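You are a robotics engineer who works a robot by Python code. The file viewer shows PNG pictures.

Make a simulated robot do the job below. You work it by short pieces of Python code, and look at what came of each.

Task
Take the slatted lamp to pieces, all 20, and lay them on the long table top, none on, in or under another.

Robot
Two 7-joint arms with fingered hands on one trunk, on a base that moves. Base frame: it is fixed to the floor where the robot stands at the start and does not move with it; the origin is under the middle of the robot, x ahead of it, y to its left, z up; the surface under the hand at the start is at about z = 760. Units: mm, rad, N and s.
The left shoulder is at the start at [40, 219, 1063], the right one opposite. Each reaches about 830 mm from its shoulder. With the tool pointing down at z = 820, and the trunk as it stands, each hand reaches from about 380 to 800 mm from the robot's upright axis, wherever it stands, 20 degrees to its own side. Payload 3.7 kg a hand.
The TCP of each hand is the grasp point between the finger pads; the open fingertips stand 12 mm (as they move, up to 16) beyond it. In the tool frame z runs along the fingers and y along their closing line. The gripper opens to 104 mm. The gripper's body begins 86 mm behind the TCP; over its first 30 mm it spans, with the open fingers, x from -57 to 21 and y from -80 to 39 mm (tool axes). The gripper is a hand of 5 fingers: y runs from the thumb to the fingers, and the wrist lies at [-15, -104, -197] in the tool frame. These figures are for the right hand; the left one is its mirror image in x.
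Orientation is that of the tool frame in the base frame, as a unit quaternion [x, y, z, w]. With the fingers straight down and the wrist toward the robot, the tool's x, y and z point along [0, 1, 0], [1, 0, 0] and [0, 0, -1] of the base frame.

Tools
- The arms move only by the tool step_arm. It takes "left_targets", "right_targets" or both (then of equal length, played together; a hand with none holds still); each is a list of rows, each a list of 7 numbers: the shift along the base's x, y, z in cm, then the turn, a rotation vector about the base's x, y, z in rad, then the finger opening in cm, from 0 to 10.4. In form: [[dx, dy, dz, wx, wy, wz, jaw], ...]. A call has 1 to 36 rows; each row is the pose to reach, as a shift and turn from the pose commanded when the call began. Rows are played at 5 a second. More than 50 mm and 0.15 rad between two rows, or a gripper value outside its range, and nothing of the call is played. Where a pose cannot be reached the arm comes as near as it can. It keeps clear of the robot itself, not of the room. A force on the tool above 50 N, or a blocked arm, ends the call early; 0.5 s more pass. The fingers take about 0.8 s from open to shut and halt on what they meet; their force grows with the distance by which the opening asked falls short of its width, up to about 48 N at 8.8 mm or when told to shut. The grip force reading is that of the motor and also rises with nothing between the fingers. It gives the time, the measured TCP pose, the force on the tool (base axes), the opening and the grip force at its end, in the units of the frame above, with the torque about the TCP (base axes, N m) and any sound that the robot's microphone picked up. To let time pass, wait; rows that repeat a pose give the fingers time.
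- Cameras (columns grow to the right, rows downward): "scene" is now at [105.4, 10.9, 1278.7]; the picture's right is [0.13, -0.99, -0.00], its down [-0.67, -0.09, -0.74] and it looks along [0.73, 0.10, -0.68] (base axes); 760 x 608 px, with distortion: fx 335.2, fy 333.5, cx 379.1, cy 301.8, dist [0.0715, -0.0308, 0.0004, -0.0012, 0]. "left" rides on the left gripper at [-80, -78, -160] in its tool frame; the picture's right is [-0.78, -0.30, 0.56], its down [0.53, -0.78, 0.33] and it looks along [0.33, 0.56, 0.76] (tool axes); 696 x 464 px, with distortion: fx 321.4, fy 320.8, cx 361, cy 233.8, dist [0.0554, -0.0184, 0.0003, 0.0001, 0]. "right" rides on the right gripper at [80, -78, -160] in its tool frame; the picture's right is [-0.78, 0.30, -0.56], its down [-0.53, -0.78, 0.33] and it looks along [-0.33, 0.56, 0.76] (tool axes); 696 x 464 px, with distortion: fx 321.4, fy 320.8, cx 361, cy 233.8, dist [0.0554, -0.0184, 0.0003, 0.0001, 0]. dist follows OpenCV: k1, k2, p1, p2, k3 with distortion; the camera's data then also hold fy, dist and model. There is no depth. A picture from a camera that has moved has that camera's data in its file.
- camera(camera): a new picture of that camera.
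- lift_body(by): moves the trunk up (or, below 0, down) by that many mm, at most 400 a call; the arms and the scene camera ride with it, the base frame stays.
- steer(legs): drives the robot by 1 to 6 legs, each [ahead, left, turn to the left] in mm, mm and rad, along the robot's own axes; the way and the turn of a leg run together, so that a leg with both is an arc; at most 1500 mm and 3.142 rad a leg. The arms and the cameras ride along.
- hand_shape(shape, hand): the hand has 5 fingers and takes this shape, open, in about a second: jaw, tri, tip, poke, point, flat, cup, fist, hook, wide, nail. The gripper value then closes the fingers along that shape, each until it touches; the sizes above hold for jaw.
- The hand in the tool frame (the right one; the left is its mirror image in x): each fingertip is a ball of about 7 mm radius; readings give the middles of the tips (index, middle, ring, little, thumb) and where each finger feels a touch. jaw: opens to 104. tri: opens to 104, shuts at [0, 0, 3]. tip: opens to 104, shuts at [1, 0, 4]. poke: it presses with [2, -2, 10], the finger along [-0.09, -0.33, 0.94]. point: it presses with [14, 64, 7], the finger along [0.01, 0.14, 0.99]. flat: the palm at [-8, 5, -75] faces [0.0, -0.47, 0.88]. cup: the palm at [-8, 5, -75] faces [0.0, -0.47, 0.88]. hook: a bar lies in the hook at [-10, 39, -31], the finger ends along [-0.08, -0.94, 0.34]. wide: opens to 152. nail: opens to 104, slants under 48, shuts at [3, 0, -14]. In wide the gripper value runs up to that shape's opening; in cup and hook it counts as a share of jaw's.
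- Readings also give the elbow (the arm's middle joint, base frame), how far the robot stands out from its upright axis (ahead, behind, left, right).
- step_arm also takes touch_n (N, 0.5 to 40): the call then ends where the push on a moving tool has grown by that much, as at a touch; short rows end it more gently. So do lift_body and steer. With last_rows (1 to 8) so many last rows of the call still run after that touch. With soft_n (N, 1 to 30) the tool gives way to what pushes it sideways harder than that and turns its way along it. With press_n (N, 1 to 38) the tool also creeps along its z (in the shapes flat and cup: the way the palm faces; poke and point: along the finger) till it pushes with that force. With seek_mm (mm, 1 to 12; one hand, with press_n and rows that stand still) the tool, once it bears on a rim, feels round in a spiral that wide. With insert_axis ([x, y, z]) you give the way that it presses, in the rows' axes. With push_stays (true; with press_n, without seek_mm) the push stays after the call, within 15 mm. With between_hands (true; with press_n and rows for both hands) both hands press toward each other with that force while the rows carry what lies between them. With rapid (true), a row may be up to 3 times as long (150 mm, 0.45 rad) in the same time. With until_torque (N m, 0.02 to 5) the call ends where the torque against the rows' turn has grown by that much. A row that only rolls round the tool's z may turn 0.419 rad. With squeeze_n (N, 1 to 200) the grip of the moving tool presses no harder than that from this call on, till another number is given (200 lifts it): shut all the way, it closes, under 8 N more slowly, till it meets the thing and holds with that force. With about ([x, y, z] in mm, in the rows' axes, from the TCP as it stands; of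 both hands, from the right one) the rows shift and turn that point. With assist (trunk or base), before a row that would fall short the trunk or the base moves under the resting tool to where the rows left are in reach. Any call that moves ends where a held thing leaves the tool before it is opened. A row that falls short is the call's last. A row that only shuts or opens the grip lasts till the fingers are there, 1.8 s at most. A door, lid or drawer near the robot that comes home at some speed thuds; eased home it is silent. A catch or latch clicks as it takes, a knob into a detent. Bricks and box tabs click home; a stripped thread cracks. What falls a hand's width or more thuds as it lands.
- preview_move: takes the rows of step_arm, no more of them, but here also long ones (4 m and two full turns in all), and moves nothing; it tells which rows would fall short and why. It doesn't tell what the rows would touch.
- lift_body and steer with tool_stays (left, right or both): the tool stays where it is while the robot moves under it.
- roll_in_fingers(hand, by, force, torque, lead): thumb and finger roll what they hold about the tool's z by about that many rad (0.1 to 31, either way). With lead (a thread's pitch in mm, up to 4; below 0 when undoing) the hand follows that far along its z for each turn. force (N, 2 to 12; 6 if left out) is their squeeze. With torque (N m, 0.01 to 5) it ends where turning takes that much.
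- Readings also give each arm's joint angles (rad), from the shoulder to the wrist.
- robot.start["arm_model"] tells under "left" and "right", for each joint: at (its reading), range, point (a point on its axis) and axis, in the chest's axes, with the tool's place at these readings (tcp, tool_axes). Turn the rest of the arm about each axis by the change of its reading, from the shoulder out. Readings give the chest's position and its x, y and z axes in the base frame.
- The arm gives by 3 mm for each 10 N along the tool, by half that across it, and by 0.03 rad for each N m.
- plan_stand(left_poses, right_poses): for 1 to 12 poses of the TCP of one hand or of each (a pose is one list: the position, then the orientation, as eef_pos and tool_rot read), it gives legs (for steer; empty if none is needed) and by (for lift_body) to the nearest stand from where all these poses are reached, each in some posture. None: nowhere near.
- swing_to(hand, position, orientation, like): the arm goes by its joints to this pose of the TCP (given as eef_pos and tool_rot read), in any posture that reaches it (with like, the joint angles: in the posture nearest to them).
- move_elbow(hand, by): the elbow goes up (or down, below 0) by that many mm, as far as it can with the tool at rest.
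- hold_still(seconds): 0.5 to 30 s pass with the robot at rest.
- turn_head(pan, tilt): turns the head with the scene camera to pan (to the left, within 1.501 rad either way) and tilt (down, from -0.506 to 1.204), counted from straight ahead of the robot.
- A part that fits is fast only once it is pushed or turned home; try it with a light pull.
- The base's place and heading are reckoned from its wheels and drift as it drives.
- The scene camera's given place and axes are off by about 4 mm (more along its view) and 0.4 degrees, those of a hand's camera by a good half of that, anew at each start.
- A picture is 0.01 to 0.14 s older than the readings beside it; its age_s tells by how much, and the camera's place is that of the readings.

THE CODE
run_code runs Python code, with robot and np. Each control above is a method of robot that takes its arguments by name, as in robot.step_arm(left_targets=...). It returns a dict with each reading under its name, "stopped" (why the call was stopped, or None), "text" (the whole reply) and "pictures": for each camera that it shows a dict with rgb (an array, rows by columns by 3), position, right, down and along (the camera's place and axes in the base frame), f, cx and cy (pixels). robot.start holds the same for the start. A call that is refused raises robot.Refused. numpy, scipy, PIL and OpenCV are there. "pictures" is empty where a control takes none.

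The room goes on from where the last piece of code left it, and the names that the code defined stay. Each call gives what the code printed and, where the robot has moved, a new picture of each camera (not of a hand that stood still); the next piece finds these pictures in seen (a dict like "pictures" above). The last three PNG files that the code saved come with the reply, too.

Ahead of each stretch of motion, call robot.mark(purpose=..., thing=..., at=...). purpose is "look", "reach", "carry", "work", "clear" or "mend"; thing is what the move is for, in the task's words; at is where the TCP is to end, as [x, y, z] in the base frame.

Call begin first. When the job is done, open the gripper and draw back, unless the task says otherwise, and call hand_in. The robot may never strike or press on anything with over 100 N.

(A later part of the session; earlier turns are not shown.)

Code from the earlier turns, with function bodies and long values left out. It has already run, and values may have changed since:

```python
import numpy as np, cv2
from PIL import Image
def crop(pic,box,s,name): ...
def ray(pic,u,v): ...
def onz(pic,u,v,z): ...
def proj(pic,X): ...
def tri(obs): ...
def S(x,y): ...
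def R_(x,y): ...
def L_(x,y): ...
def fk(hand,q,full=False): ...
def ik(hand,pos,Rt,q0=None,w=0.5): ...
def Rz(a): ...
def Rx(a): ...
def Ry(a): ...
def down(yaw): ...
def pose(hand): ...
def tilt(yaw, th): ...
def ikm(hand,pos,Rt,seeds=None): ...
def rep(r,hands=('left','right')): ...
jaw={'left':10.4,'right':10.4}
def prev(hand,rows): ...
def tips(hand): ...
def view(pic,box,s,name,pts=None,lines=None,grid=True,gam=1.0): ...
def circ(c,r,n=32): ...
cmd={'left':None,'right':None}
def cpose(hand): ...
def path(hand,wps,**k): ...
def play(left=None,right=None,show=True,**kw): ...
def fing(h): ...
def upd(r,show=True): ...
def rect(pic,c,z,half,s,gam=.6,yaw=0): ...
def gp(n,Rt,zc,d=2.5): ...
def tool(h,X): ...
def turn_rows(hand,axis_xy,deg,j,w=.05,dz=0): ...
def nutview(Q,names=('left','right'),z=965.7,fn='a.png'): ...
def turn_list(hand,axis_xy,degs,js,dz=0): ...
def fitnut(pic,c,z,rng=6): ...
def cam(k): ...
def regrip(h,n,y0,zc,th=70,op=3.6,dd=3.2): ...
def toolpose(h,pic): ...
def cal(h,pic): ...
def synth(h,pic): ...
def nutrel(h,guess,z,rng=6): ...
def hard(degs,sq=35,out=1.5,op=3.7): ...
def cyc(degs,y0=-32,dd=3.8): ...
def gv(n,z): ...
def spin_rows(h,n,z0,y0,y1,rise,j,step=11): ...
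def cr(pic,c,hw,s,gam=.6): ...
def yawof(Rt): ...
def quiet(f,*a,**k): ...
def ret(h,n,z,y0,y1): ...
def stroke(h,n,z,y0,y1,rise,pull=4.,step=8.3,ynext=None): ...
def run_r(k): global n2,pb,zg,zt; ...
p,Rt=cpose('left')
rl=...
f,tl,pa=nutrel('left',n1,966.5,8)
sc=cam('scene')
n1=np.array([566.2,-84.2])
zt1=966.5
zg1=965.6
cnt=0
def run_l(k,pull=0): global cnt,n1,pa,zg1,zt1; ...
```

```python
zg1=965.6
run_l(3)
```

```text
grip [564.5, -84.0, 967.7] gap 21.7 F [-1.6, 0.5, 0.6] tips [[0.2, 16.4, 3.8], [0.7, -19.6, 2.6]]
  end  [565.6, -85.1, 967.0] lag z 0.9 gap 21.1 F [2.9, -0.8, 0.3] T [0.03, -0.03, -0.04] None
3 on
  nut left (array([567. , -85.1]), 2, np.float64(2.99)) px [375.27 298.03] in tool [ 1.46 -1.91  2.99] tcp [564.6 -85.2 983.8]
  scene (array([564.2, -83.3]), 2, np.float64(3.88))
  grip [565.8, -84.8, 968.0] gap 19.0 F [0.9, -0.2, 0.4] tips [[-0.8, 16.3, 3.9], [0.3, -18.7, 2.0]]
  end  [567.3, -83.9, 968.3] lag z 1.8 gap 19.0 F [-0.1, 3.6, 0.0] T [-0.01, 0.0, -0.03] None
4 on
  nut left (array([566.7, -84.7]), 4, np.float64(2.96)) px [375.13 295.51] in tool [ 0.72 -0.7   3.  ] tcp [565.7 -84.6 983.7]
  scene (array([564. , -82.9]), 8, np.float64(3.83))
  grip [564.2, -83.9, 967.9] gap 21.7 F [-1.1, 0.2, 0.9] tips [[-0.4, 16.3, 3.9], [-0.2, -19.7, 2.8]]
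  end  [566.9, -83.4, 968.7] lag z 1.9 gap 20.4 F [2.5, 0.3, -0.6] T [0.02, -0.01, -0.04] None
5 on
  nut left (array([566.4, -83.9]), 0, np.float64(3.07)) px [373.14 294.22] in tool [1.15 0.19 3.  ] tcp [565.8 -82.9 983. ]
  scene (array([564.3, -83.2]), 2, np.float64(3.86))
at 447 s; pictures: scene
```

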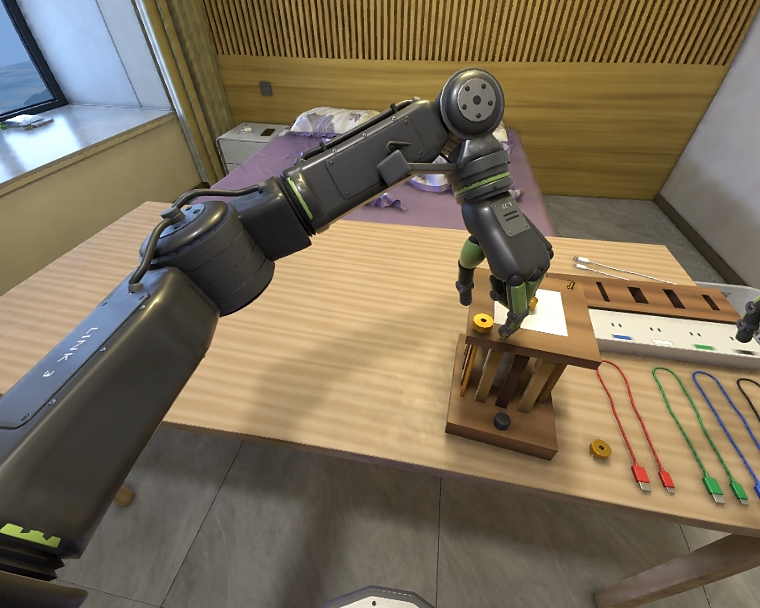

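```python
run_l(4,pull=5.5)
```

```text
grip [565.4, -83.8, 966.9] gap 20.6 F [0.4, 0.2, 0.1] tips [[0.1, 17.7, 4.5], [0.3, -18.9, 2.9]]
  end  [565.4, -83.2, 973.2] lag z 0.5 gap 18.9 F [-0.4, 0.8, -3.7] T [0.0, 0.0, -0.03] None
6 on
  nut left (array([567.1, -83.1]), 0, np.float64(2.88)) px [376.07 297.31] in tool [ 1.55 -1.05  3.  ] tcp [565.3 -82.6 987. ]
  scene (array([564.3, -83.1]), 2, np.float64(3.82))
  grip [565.7, -83.2, 968.6] gap 20.1 F [1.0, 1.2, 0.3] tips [[-1.6, 16.6, 3.8], [-0.5, -18.0, 3.2]]
  end  [565.9, -81.6, 973.5] lag z 0.5 gap 21.5 F [-2.7, 0.5, -3.9] T [0.01, 0.01, -0.01] None
7 on
  nut left (array([566.4, -84. ]), 22, np.float64(2.96)) px [374.02 294.89] in tool [2.05 0.82 3.  ] tcp [565.7 -81.9 986.8]
  scene (array([564.3, -83.2]), 22, np.float64(3.91))
  grip [565.4, -82.9, 970.3] gap 20.8 F [0.1, 0.1, 0.2] tips [[0.7, 18.5, 4.3], [0.3, -18.3, 3.4]]
  end  [565.0, -84.2, 972.8] lag z -0.6 gap 19.2 F [2.9, 1.4, -4.8] T [0.0, 0.02, -0.02] None
8 on
  nut left (array([566.8, -84.3]), 20, np.float64(2.88)) px [376.   296.14] in tool [ 1.35 -0.2   2.99] tcp [565.8 -83.4 988.1]
  scene (array([564.1, -83.2]), 16, np.float64(3.77))
  grip [564.8, -83.8, 968.2] gap 22.2 F [-2.4, -1.1, 0.2] tips [[-0.5, 15.7, 4.6], [0.5, -19.9, 2.3]]
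  end  [566.8, -83.9, 975.1] lag z 1.4 gap 21.4 F [1.8, 0.7, -1.0] T [-0.01, 0.02, -0.03] None
9 free?
at 498 s; pictures: scene, left
```

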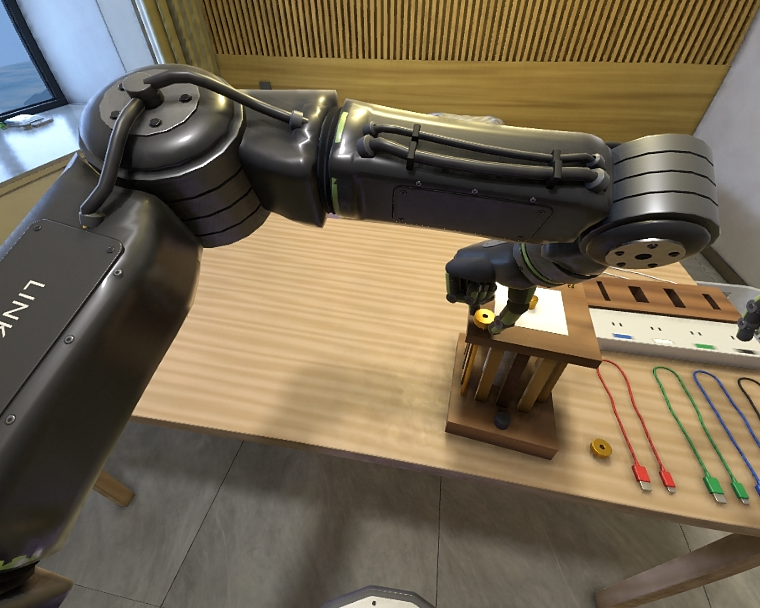

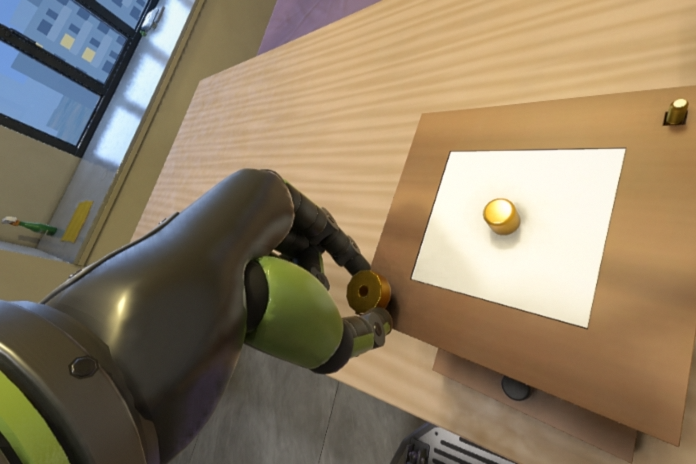

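```python
robot.mark(purpose='carry',thing='near nut of the lamp',at=[760,60,772])
p,Rt=cpose('left')
r=play(left=path('left',[(p+[0,0,22],None,0)],v=8),squeeze_n=8,show=False);fing('left')
PL_top=cam('left')
if r['left_finger_gap']>15 and abs(r['left_contact_force'][2])<2:
    rows=path('left',[([620,30,1008],down(0),0),([730,70,930],down(-25),0),([760,60,792],down(-30),0)],v=36,rnd=45)
    prev('left',rows)
    r=play(left=rows);fing('left')
    r=play(left=path('left',[([760,60,767],None,0)],v=6,ease=False),touch_n=2.5);fing('left')
```

```text
cmd [566.8 -83.5 995.7] err [-1.3  1.1  1.7] rot err [-0.001, 0.003, -0.0]
    left F [0.9, 0.0, -0.5] T [0.01, 0.0, 0.0] [[-1.2, 16.5, 4.3], [8.4, -3.2, -54.7], [-0.8, -20.4, 2.8]] [[0.0, 9.7, 4.1], None, None, None, [-1.5, -13.6, 2.9]]
preview: every row is in reach
left fingertips at the last pose, as now bent (base frame): [[772.0, 51.0, 790.0], [760.0, 69.0, 849.0], [767.0, 84.0, 856.0], [771.0, 95.0, 862.0], [741.0, 70.0, 791.0]]
t 503.4 stopped: None
  left [756.7, 60.3, 793.5] F [-0.2, -0.1, 0.2] T [0.0, -0.02, -0.03] gap 18.4 gf 3.6 q [1.534, 0.433, -1.735, 1.319, 1.276, -0.803, 0.517]
  | ["left joints allow a turn about the tool's z of: [1.047, -1.92]"]
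   cmd [760.  60. 792.] err [-3.3  0.3  1.5] rot err [0.002, 0.004, 0.006]
    left F [-0.2, -0.1, 0.2] T [0.0, -0.02, -0.03] [[0.2, 16.4, 5.6], [8.2, -4.3, -55.2], [-0.8, -20.4, 2.8]] [[0.3, 10.9, 4.9], None, None, None, [-1.0, -14.1, 3.7]]
t 505.1 stopped: stopped in row 5 (left hand): the force on the tool changed by as much as was asked; the commanded pose now lies on the row's line, as far along as the tool got
  left [757.1, 58.4, 771.4] F [0.4, 0.0, 1.0] T [-0.06, -0.01, 0.05] gap 21.3 gf 4.6 q [1.492, 0.422, -1.738, 1.299, 1.243, -0.773, 0.524]
  | ["left joints allow a turn about the tool's z of: [1.047, -1.92]", "stopped in row 5 (left hand): the force on the tool changed by as much as was asked; the commanded pose now lies on the row's line, as far along as the tool got"]
    left F [0.4, 0.0, 1.0] T [-0.06, -0.01, 0.05] [[-0.3, 16.7, 4.5], [7.2, -3.0, -55.5], [-0.1, -19.3, 1.8]] [[-0.2, 11.9, 5.4], None, None, None, [-1.5, -13.0, 1.7]]
at 505 s; pictures: scene, left
```

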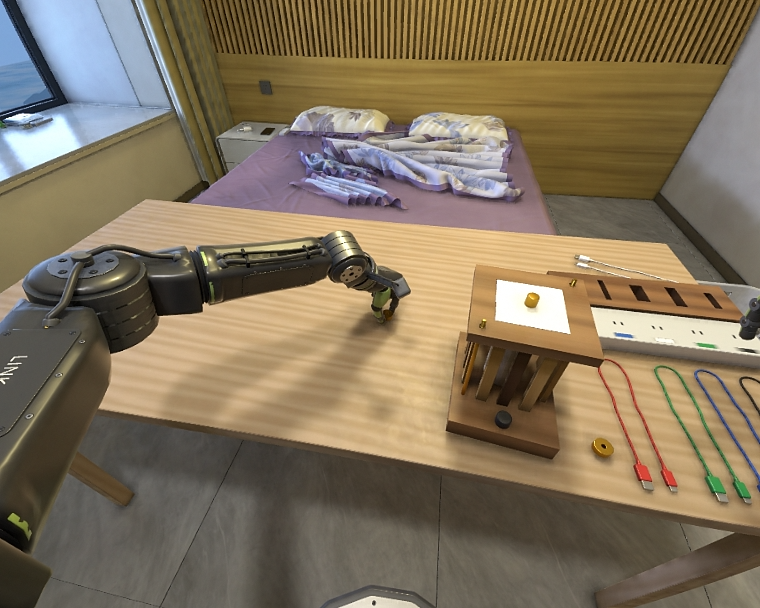

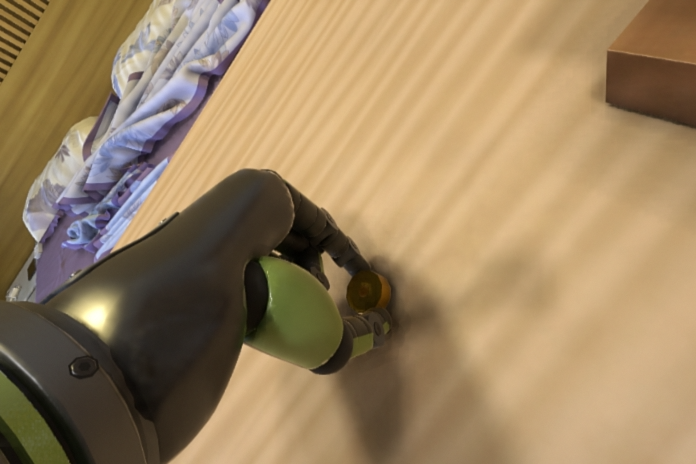

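```python
sc=seen['scene'];pt=cal('left',PL_top)
view(pt,(400,120,696,380),3.5,'a.png');view(sc,(460,255,610,375),7,'b.png')
```

```text
at 505 s; pictures: a.png, b.png
```

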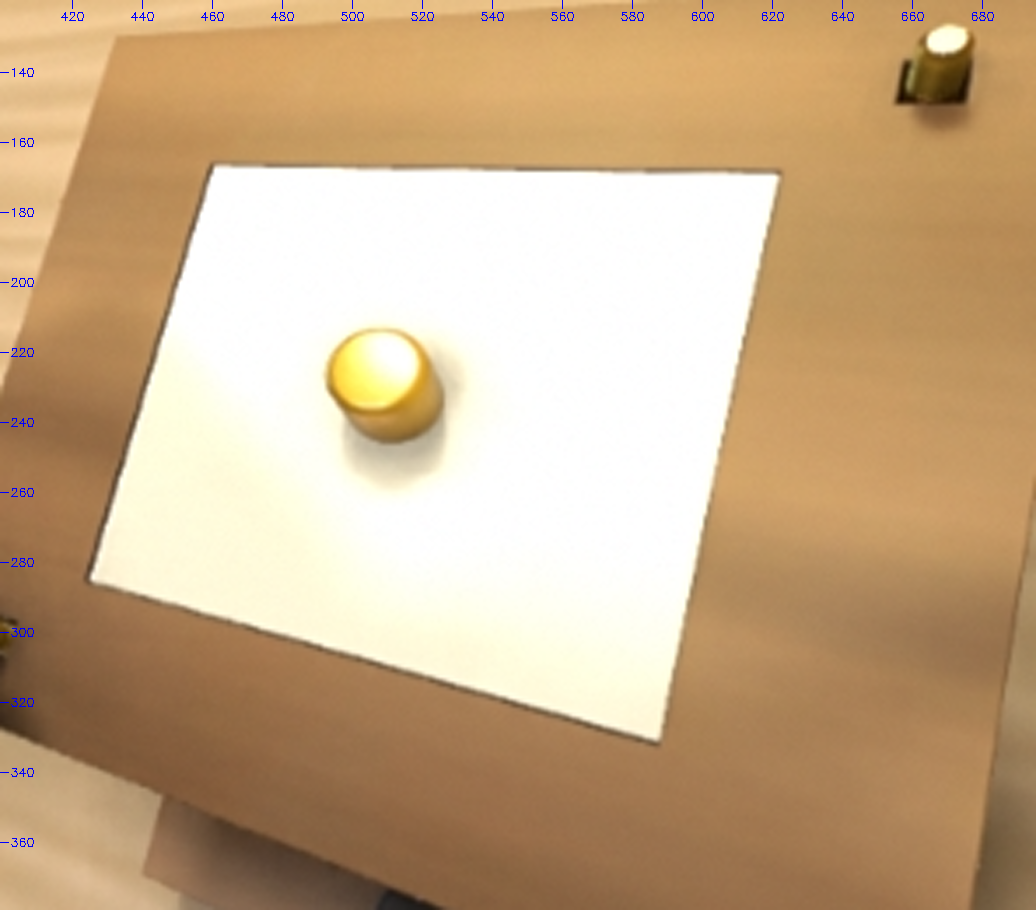

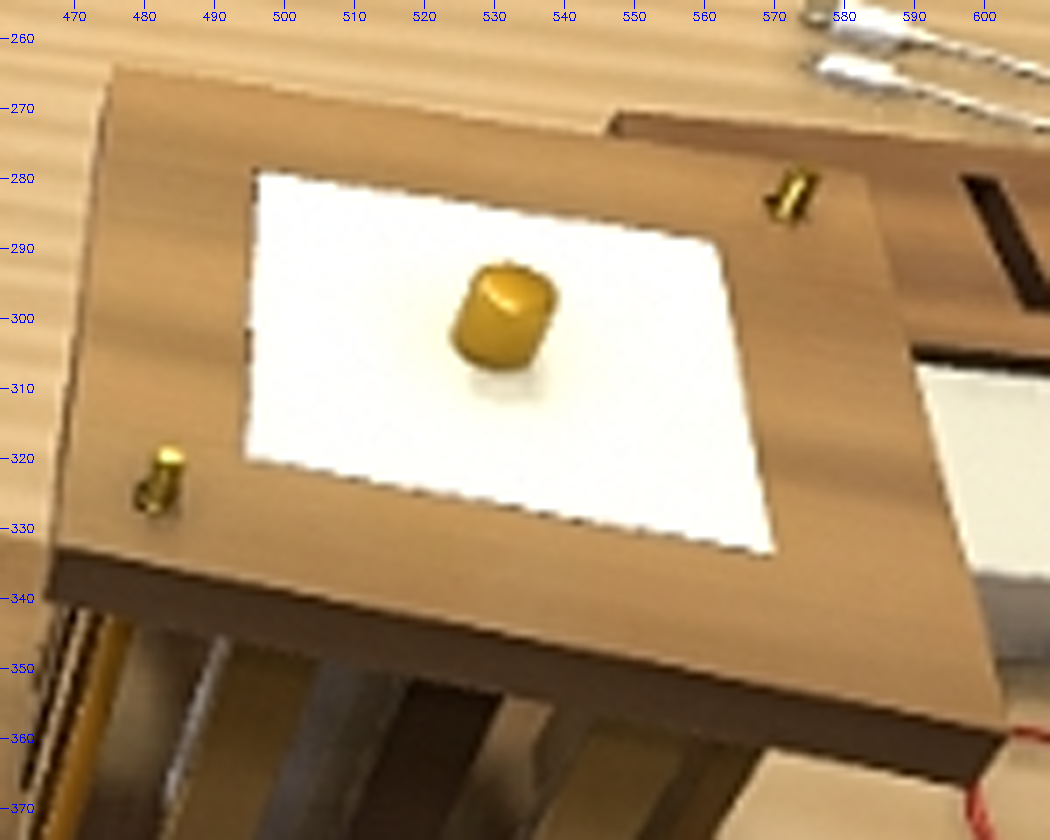

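```python
print('knob',tri([(pt,507,224.5),(sc,532.7,295.7)]))
cs=[tri([(pt,*a),(sc,*b)]) for a,b in(((460,166.5),(496,278.7)),((622.5,168.5),(561.7,289)),((588,331.5),(570.3,333.7)),((424.5,285.5),(494.2,320)))]
for x in cs: print(x)
lc=np.mean([x[0] for x in cs],0);print(lc,np.degrees(np.arctan2(*(cs[0][0]-cs[3][0]+cs[1][0]-cs[2][0])[1::-1])))
print([onz(sc,*uv,953.1) for uv in((475.7,264),(583,279.7),(603,359.5),(467,332.7))])
print('rod2',tri([(pt,670.5,130.5),(sc,574.3,279.7)]))
kn=np.array([616.5,-153.])
robot.mark(purpose='clear',thing='near nut of the lamp',at=[750,60,850])
p,Rt=cpose('left')
r=play(left=[[0,0,0.03,0,0,0,3.2],[0,0,.2,0,0,0,4.2],[0,0,1.5,0,0,0,4.4]],show=False)
robot.mark(purpose='reach',thing='lid of the lamp',at=[*kn,990])
rows=path('left',[([745,55,900],None,4.4),([690,-10,1015],down(-35),4),([*kn,1012],down(-35),3.8),([*kn,990],None,3.6)],v=42,rnd=45)
r=play(left=rows)
```

```text
knob (array([ 617.61, -152.66,  966.07]), [0.6, 0.6])
(array([ 669.36, -114.2 ,  950.23]), [1.1, 1.1])
(array([ 654.74, -203.67,  952.36]), [0.6, 0.6])
(array([ 565.28, -190.64,  952.82]), [0.3, 0.3])
(array([ 578.91, -101.06,  950.48]), [0.5, 0.5])
[ 617.07 -152.39  951.47] -8.276282917644487
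[array([701.74, -85.29, 953.1 ]), array([ 680.72, -238.93,  953.1 ]), array([ 527.58, -216.2 ,  953.1 ]), array([548.8 , -63.04, 953.1 ])]
rod2 (array([ 669.42, -221.55,  960.08]), [0.4, 0.4])
   cmd [757.1  58.4 786.4] err [0.9 2.  1. ] rot err [0.0, 0.0, 0.0]
t 510.2 stopped: None
  left [617.7, -152.3, 993.3] F [0.0, -0.2, 0.2] T [0.0, 0.03, -0.04] gap 36.2 gf 0.0 q [1.929, 0.028, -1.578, 1.445, 1.438, -1.18, 0.895]
  | ["left joints allow a turn about the tool's z of: [1.571, -1.047]"]
   cmd [ 616.5 -153.   990. ] err [1.2 0.7 3.3] rot err [-0.004, 0.003, -0.004]
at 510 s; pictures: scene, left
```

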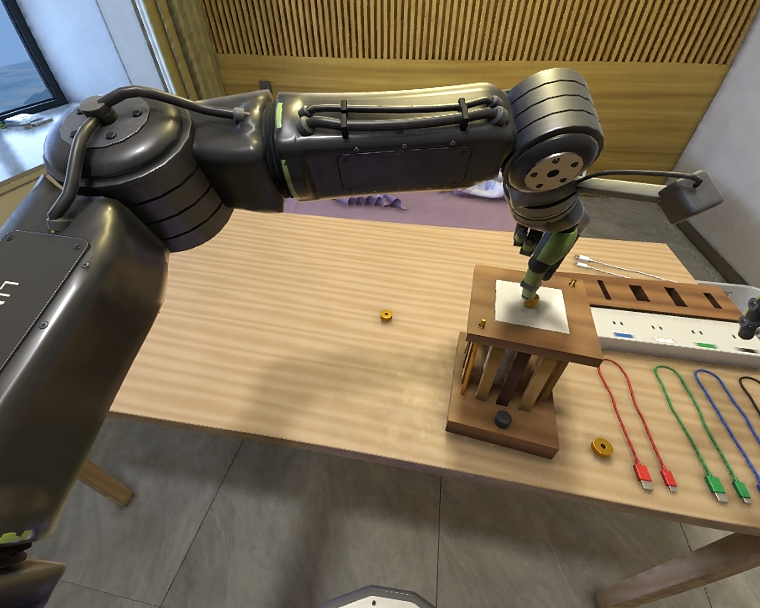

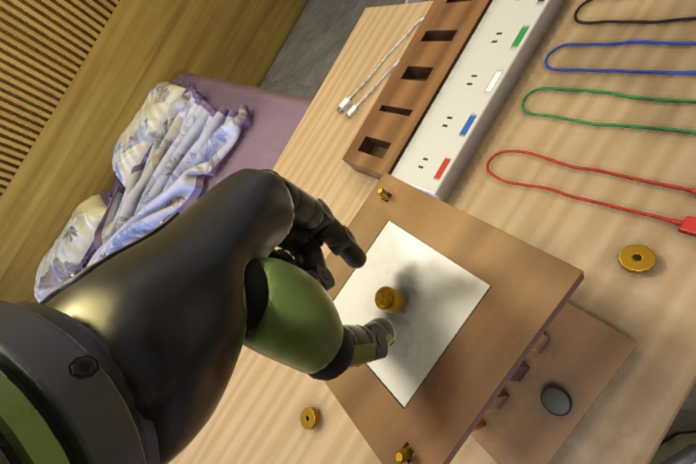

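```python
pl=synth('left',seen['left']);X=onz(pl,385,297.5,967.3);print(X)
kn=(X[:2]+[616.5,-152.5])/2
r=play(left=path('left',[([*kn,972],None,3.2),([*kn,961],None,3.0)],v=7,ease=False,rnd=0),touch_n=2.5);fing('left')
r=play(left=[[0,0,0,0,0,0,0.]]*2,squeeze_n=8);fing('left')
robot.mark(purpose='carry',thing='lid of the lamp',at=[*kn,1000])
if 5<r['left_finger_gap']<18:
    p,Rt=cpose('left')
    r=play(left=path('left',[(p+[0,0,30],None,0)],v=7),touch_n=8);fing('left')
```

```text
[ 616.78 -152.43  967.3 ]
t 512.1 stopped: stopped in row 5 (left hand): the force on the tool changed by as much as was asked; the commanded pose now lies on the row's line, as far along as the tool got
  left [618.0, -152.0, 967.3] F [-0.5, 0.2, 0.3] T [-0.02, 0.01, 0.01] gap 31.3 gf 0.1 q [1.885, 0.035, -1.606, 1.48, 1.382, -1.15, 0.932]
  | ["left joints allow a turn about the tool's z of: [1.571, -1.222]", "stopped in row 5 (left hand): the force on the tool changed by as much as was asked; the commanded pose now lies on the row's line, as far along as the tool got"]
    left F [-0.5, 0.2, 0.3] T [-0.02, 0.01, 0.01] [[-0.3, 22.5, 3.5], [9.0, -3.1, -46.8], [-0.1, -23.0, 2.8]] None
t 513.6 stopped: None
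  left [617.6, -150.1, 967.2] F [0.0, -0.1, -0.2] T [-0.01, -0.05, 0.02] gap 11.0 gf 8.4 q [1.885, 0.038, -1.606, 1.484, 1.382, -1.152, 0.934]
  | ["left joints allow a turn about the tool's z of: [1.571, -1.222]"]
   cmd [ 618.  -152.   967.3] err [-0.4  1.9 -0.1] rot err [0.0, 0.0, 0.0]
    left F [0.0, -0.1, -0.2] T [-0.01, -0.05, 0.02] [[-0.3, 11.5, 4.6], [8.5, -4.2, -51.1], [-0.2, -14.1, 2.9]] [[-0.5, 7.5, 6.4], None, None, None, [-0.4, -7.9, 3.3]]
t 515.5 stopped: None
  left [616.1, -151.0, 994.9] F [-0.1, 0.6, -0.9] T [-0.01, 0.0, -0.01] gap 10.9 gf 7.7 q [1.922, 0.033, -1.56, 1.447, 1.429, -1.196, 0.89]
  | ["left joints allow a turn about the tool's z of: [1.571, -1.222]"]
   cmd [ 618.  -152.   997.3] err [-1.9  1.  -2.4] rot err [0.002, 0.001, -0.0]
    left F [-0.1, 0.6, -0.9] T [-0.01, 0.0, -0.01] [[-0.3, 11.5, 4.6], [8.1, -1.9, -57.6], [-0.2, -14.1, 2.9]] [[-0.8, 6.3, 4.4], None, None, None, [0.9, -8.0, 2.8]]
at 516 s; pictures: scene, left
```

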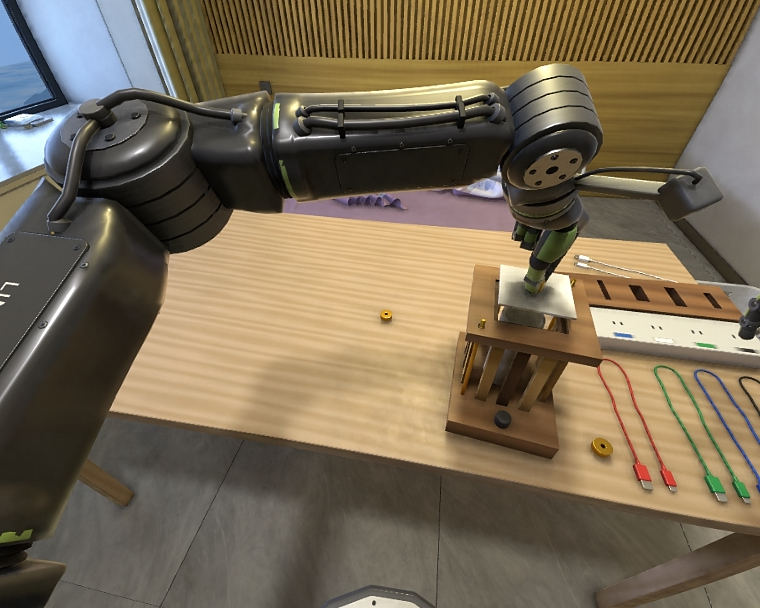

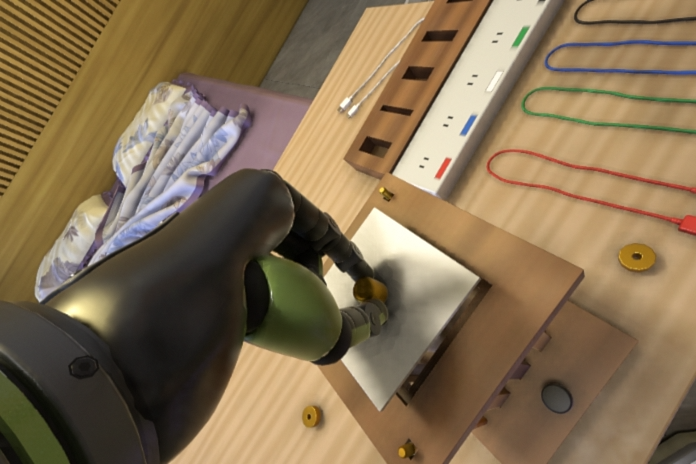

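```python
robot.mark(purpose='carry',thing='lid of the lamp',at=[865,10,777])
rows=path('left',[([680,-90,1012],None,0),([850,10,960],down(-27),0),([865,10,797],down(-27),0)],v=36,rnd=60)
prev('left',rows)
r=play(left=rows);fing('left')
r=play(left=path('left',[([865,10,770],None,0)],v=6,ease=False),touch_n=2.5);fing('left')
```

```text
preview: left hand would fall short: row 14, 15 (row 14: the arm is stretched; short by 22.0 mm and 0.0 rad; no clear posture reaches the last pose from here; it does with the base 100.0 mm ahead and 0.0 to the left; it does with the tool turned by [0.157, -0.506, 0.0] rad about the base axes; with assist the robot looks for a place from which the rows are in reach)
left fingertips at the last pose, as now bent (base frame): [[875.0, 5.0, 792.0], [867.0, 19.0, 854.0], [873.0, 35.0, 862.0], [877.0, 46.0, 
t 518.9 stopped: None
  left [860.4, 12.0, 828.3] F [0.1, -0.7, -0.5] T [-0.01, 0.0, 0.0] gap 10.9 gf 7.7 q [1.501, -0.154, -1.415, 0.188, 1.499, -0.897, -0.175]
  | ['left hand out of reach, approached as far as the arm can: row 14 (row 14: the arm is stretched; short by 24.0 mm and 0.0 rad)', "left joints allow a turn about the tool's z of: [0.0, -0.524]"]
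   cmd [865.  10. 797.] err [-4.6  2.  31.3] rot err [0.004, 0.0, 0.002]
    left F [0.1, -0.7, -0.5] T [-0.01, 0.0, 0.0] [[-0.3, 11.5, 4.6], [8.1, -1.9, -57.6], [-0.2, -14.1, 2.9]] [[-1.2, 7.2, 4.3], None, None, None, [-0.1, -8.3, 3.2]]
t 520.6 stopped: None
  left [859.4, 12.9, 802.2] F [-0.8, 0.1, -0.5] T [-0.01, 0.01, 0.0] gap 10.2 gf 8.1 q [1.461, -0.162, -1.44, 0.168, 1.522, -0.852, -0.194]
  | ["left joints allow a turn about the tool's z of: [0.0, -0.524]"]
   cmd [865.  10. 770.] err [-5.6  2.9 32.2] rot err [0.003, -0.001, 0.002]
    left F [-0.8, 0.1, -0.5] T [-0.01, 0.01, 0.0] [[-0.5, 10.6, 4.3], [8.2, -2.0, -58.8], [-0.2, -14.1, 2.9]] [[-1.1, 7.0, 4.1], None, None, None, [-0.4, -8.1, 3.0]]
at 521 s; pictures: scene, left
```

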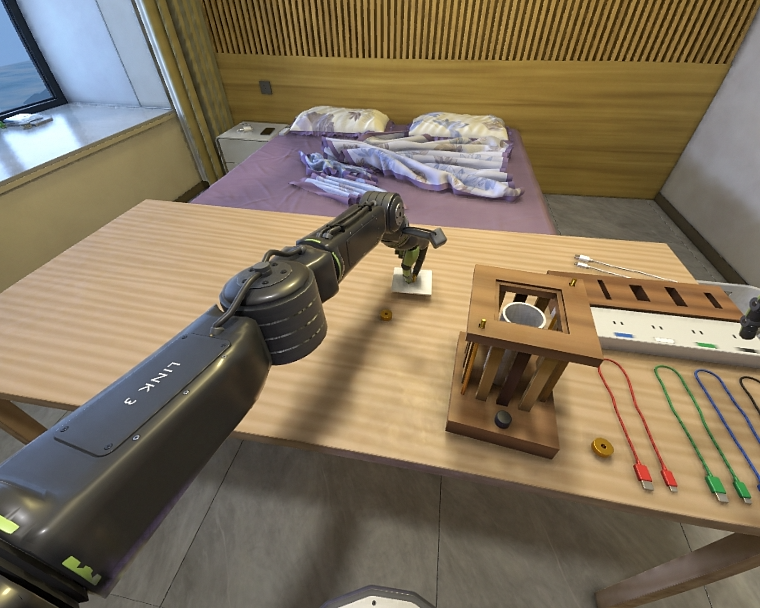

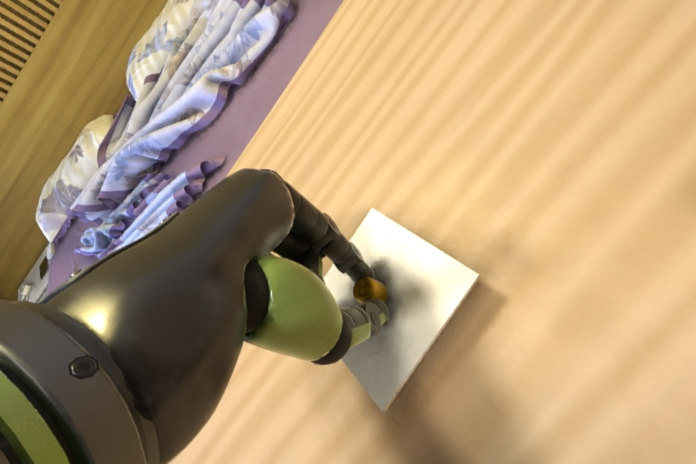

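```python
cmd['left']=None
_play2=play
def play(left=None,right=None,show=True,**kw):
    r=_play2(left,right,show,**kw)
    if 'out of reach' in r['text']:
        print('!! OUT OF REACH');cmd['left']=cmd['right']=None
    return r
def okprev(hand,rows):
    t=robot.preview_move(**{hand+'_targets':rows})['text']
    if not t.startswith('every row is in reach'): print('PREVIEW',t[:400]);return False
    return True
rows=path('left',[([838,15,792],None,0),([838,15,770],None,0)],v=7,ease=False,rnd=5)
if okprev('left',rows): r=play(left=rows,touch_n=2.5);fing('left')
```

```text
t 523.0 stopped: stopped in row 7 (left hand): the force on the tool changed by as much as was asked; the commanded pose now lies on the row's line, as far along as the tool got
  left [837.8, 13.7, 776.6] F [0.5, -0.5, -0.6] T [0.0, -0.04, 0.01] gap 10.1 gf 7.8 q [1.447, 0.04, -1.635, 0.599, 1.482, -0.787, 0.124]
  | ["left joints allow a turn about the tool's z of: [0.175, -0.873]", "stopped in row 7 (left hand): the force on the tool changed by as much as was asked; the commanded pose now lies on the row's line, as far along as the tool got"]
    left F [0.5, -0.5, -0.6] T [0.0, -0.04, 0.01] [[-0.5, 10.6, 4.3], [8.2, -2.0, -58.8], [-0.4, -14.5, 3.7]] [[-1.1, 7.1, 5.2], None, None, None, [-0.2, -8.6, 3.1]]
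at 523 s; pictures: scene, left
```

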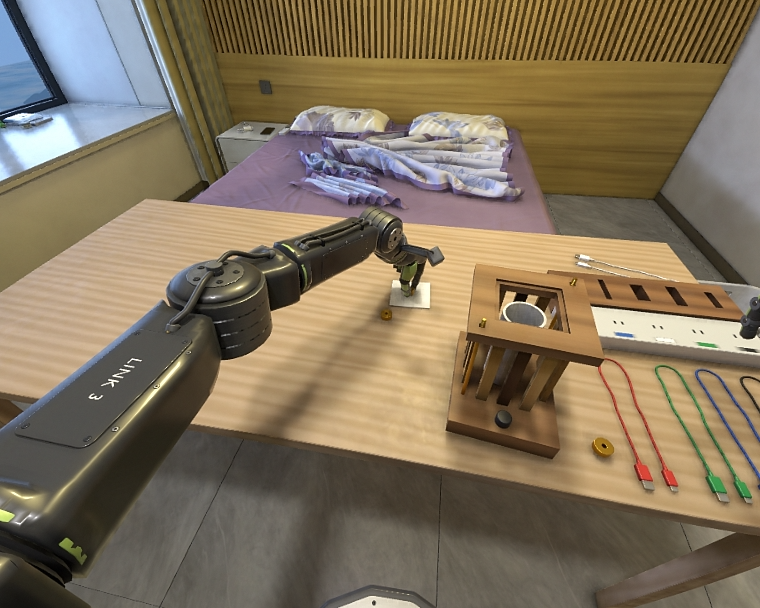

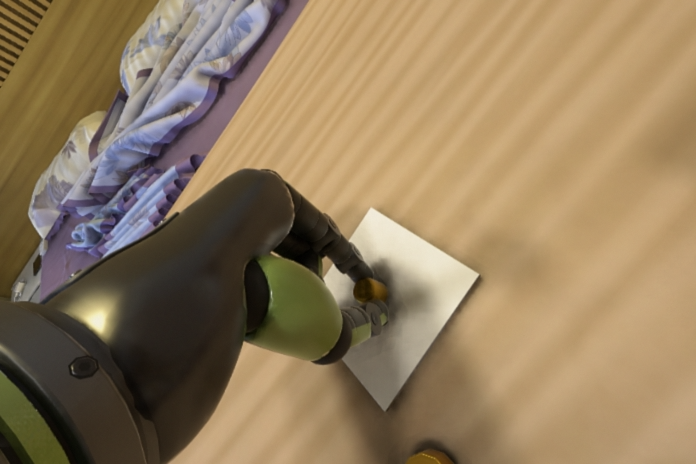

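```python
sc=seen['scene'];view(sc,(455,255,610,400),7,'a.png',gam=.8)
Image.fromarray(rect(sc,[617,-152],953.1,100,5,gam=.8,yaw=-8.2)).save('b.png')
```

```text
at 523 s; pictures: a.png, b.png
```

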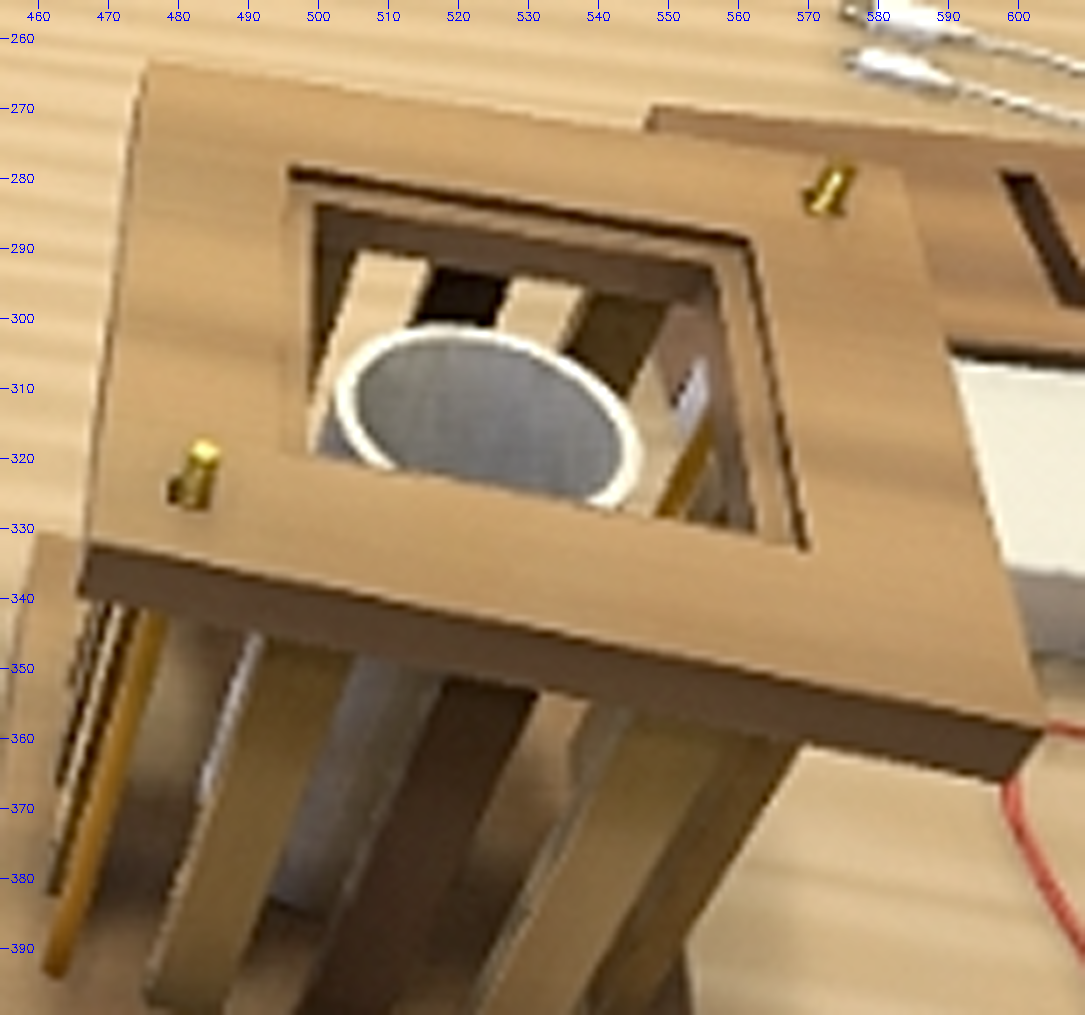

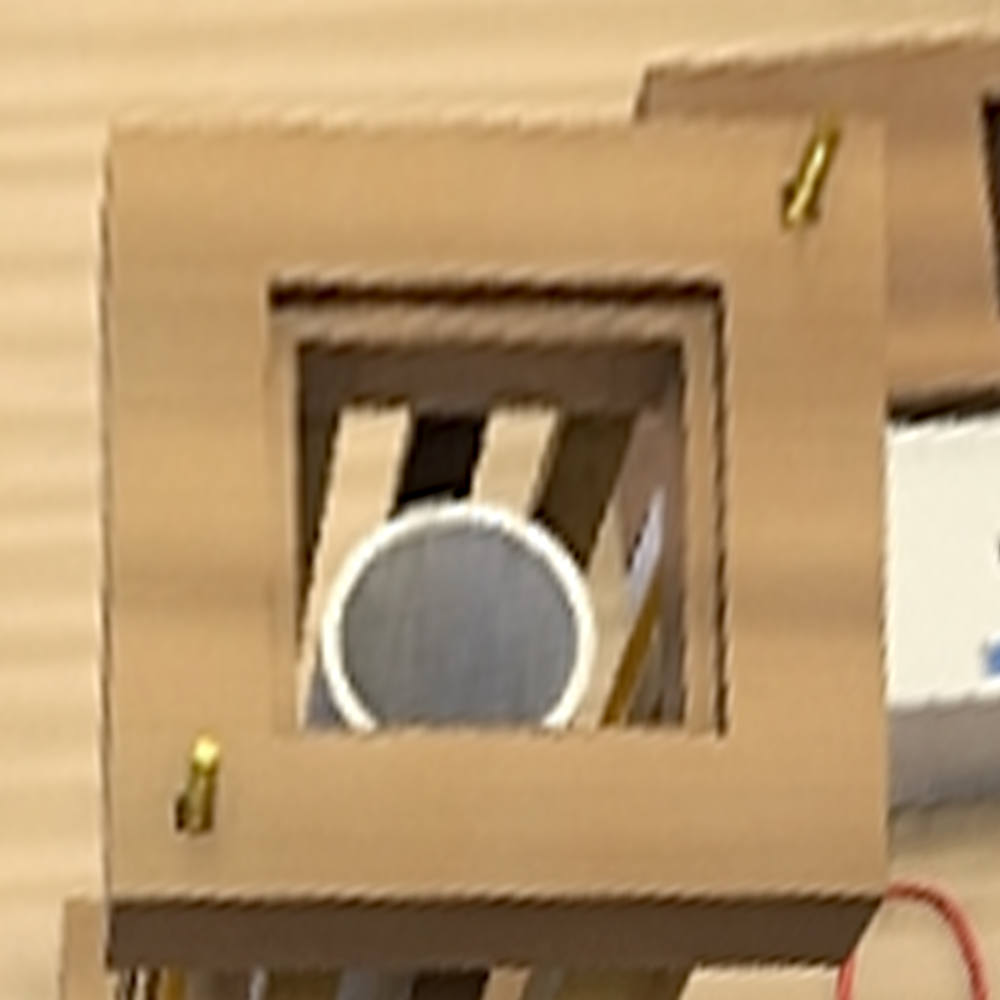

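```python
LC=np.array([616.3,-151.5]);LY=-8.2
def L(a,b,z): return np.array([*(LC+(Rz(LY)@[a,b,0])[:2]),z])
for nm,pp,Rt in(('near',L(-59,0,948),down(LY)),('near up',L(-59,0,1000),down(LY)),('place',np.array([720,230,770.]),down(0))):
    q,e,mg=ikm('left',pp,Rt);print(nm,q,round(e,1),round(mg,2))
robot.mark(purpose='clear',thing='lid of the lamp',at=[825,15,850])
r=play(left=[[0,0,0.03,0,0,0,2.4],[0,0,.2,0,0,0,3.4],[-.2,0,2,0,0,0,4.],[-1.5,0,5,0,0,0,5.],[-3,0,7.5,0,0,0,6.]],show=False)
robot.mark(purpose='reach',thing='top frame of the lamp',at=list(L(-59,0,985)))
r=upd(robot.hand_shape(shape='tri',hand='left'),False);jaw['left']=10.4
rows=path('left',[([730,5,960],None,9),([650,-50,1020],down(-15),7.5),(L(-59,0,1012),down(LY),6.2),(L(-59,0,985),None,6.0)],v=42,rnd=45)
if okprev('left',rows): r=play(left=rows)
```

```text
near [ 2.01 -0.07 -1.69  1.67  1.34 -1.4   1.65] 0.0 0.33
near up [ 2.13 -0.06 -1.66  1.61  1.48 -1.4   1.56] 0.0 0.34
place [ 1.26  0.83 -1.43  1.64  0.85 -1.07  0.95] 0.0 0.87
   cmd [807.8  13.7 851.6] err [ 2.2 -0.3 -0.6] rot err [0.001, -0.002, 0.002]
t 529.2 stopped: None
  left [557.6, -142.3, 985.2] F [-0.2, -0.2, -0.4] T [0.01, 0.02, 0.0] gap 60.4 gf 0.2 q [2.056, -0.059, -1.62, 1.63, 1.398, -1.457, 1.583]
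  | ["left joints allow a turn about the tool's z of: [2.618, -0.873]"]
   cmd [ 557.9  -143.08  985.  ] err [-0.3   0.78  0.2 ] rot err [0.003, -0.003, 0.004]
at 529 s; pictures: scene, left
```

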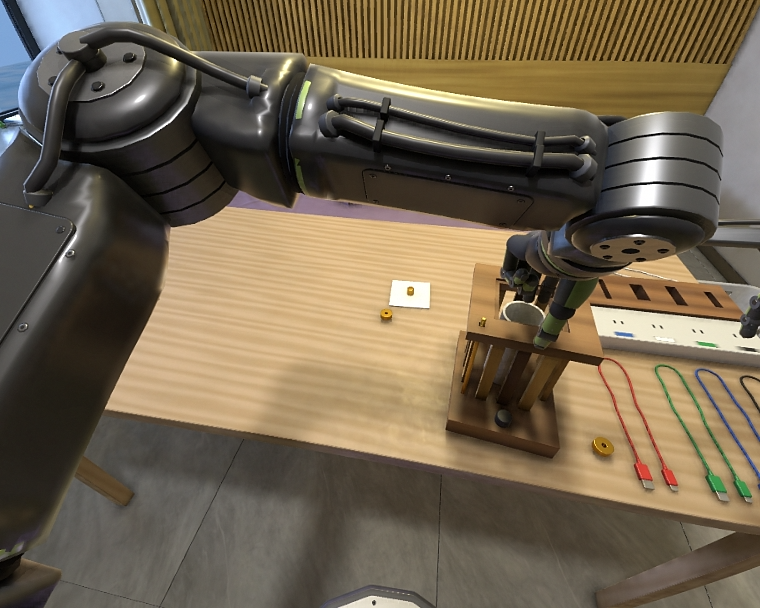

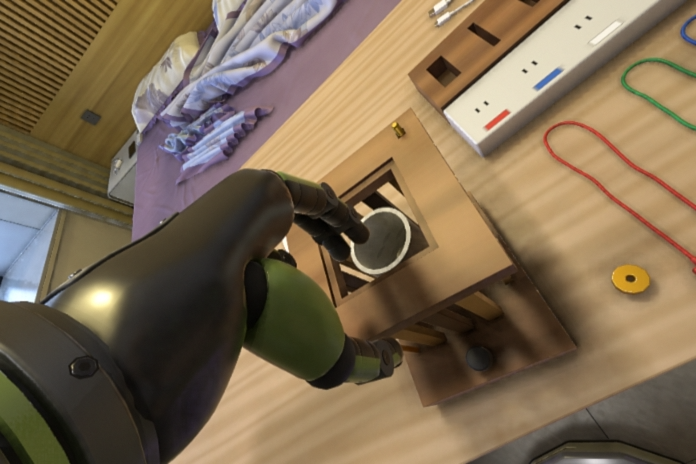

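```python
pl=synth('left',seen['left']);sc=seen['scene']
view(pl,(300,100,540,370),4,'a.png',lines=[[L(a,b,953.1) for a,b in((78,78),(78,-78),(-78,-78),(-78,78),(78,78))],[L(a,b,953.1) for a,b in((46,46),(46,-46),(-46,-46),(-46,46),(46,46))]])
T_,e=tri([(pl,380.3,241),(sc,524.3,315)]);print('tube top',T_,e)
zg=max(947.,T_[2]+14);print(zg)
r=play(left=path('left',[(L(-59,0,962),None,5.4),(L(-59,0,zg),None,5.2)],v=7,rnd=0),touch_n=3);fing('left')
if not r['stopped']:
    r=play(left=[[0,0,0,0,0,0,0.]]*2,squeeze_n=18);fing('left')
```

```text
tube top [ 614.26 -151.62  928.77] [0.5, 0.5]
947.0
t 531.4 stopped: None
  left [558.5, -143.0, 948.0] F [0.6, 0.3, -0.3] T [0.01, 0.02, -0.02] gap 53.0 gf 0.0 q [1.963, -0.063, -1.642, 1.672, 1.299, -1.459, 1.635]
  | ["left joints allow a turn about the tool's z of: [2.618, -0.873]"]
   cmd [ 557.9  -143.08  947.  ] err [0.6  0.08 1.  ] rot err [0.003, -0.003, 0.004]
    left F [0.6, 0.3, -0.3] T [0.01, 0.02, -0.02] [[-7.9, 32.8, 4.4], [9.0, 32.3, 3.9], [-0.4, -34.6, 2.9]] None
t 532.9 stopped: None
  left [559.2, -141.9, 947.6] F [0.5, 0.2, 0.7] T [0.01, -0.03, 0.03] gap 33.0 gf 17.9 q [1.963, -0.061, -1.644, 1.676, 1.299, -1.457, 1.634]
  | ["left joints allow a turn about the tool's z of: [2.618, -0.873]"]
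   cmd [ 557.9  -143.08  947.  ] err [1.3  1.18 0.6 ] rot err [0.003, -0.003, 0.004]
    left F [0.5, 0.2, 0.7] T [0.01, -0.03, 0.03] [[-8.7, 23.5, 3.7], [7.8, 23.5, 4.6], [-0.9, -22.5, 3.4]] [[-8.6, 19.3, 3.0], [8.3, 20.0, 4.3], None, None, [-0.8, -18.3, 3.4]]
at 533 s; pictures: scene, left, a.png
```

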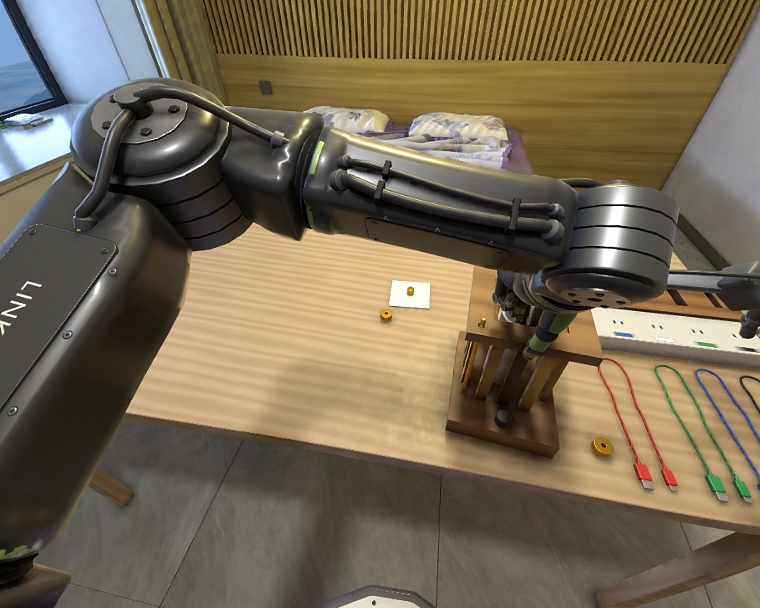

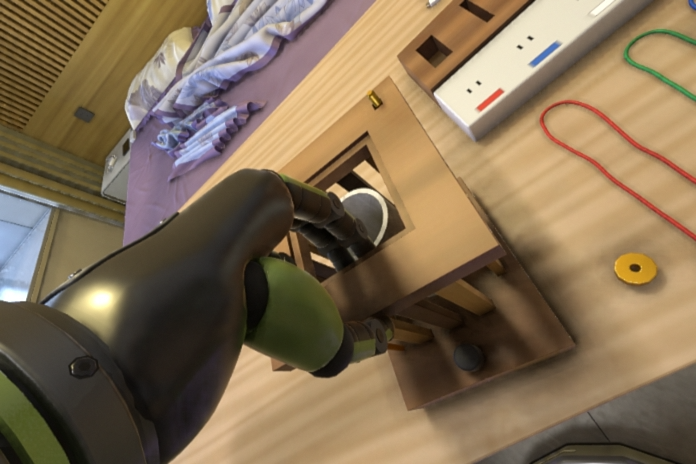

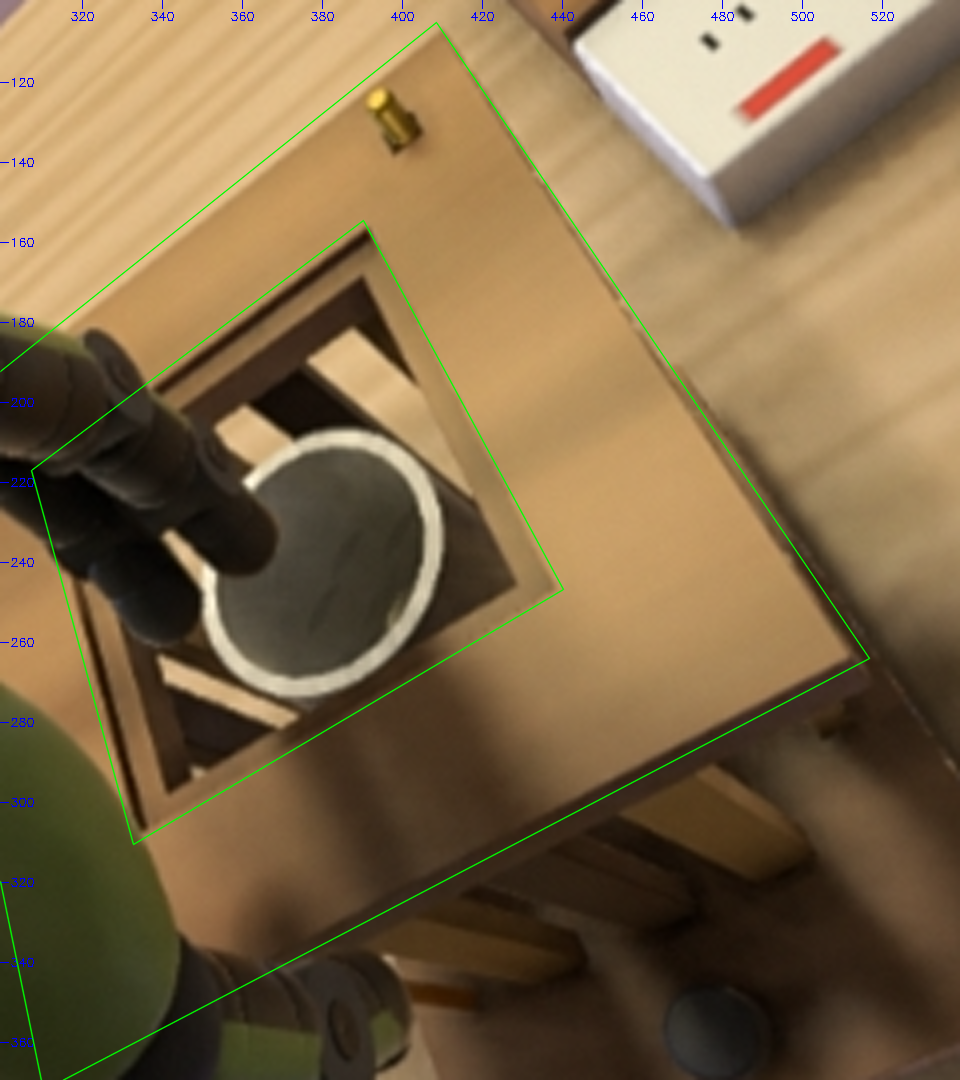

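```python
robot.mark(purpose='carry',thing='top frame of the lamp',at=[720,230,770])
p,Rt=cpose('left')
r=play(left=path('left',[(p+[1,1,16],None,0)],v=4),squeeze_n=28,touch_n=9);fing('left')
view(cam('scene'),(430,270,620,465),5,'a.png',gam=.7);view(cam('right'),(0,0,260,280),4,'b.png',gam=.7)
```

```text
t 534.6 stopped: None
  left [558.3, -141.8, 961.7] F [0.8, -1.1, -1.8] T [0.0, 0.12, 0.0] gap 27.7 gf 28.1 q [1.981, -0.056, -1.616, 1.662, 1.323, -1.475, 1.609]
  | ["left joints allow a turn about the tool's z of: [2.618, -0.873]"]
   cmd [ 558.9  -142.08  963.  ] err [-0.6   0.28 -1.3 ] rot err [0.003, -0.0, 0.006]
    left F [0.8, -1.1, -1.8] T [0.0, 0.12, 0.0] [[-8.7, 23.5, 3.7], [7.8, 23.5, 4.6], [-1.1, -22.4, 3.1]] [[-8.1, 20.0, 4.6], [8.1, 19.6, 4.1], None, None, [-1.0, -18.5, 3.5]]
at 535 s; pictures: scene, left, a.png, b.png
```

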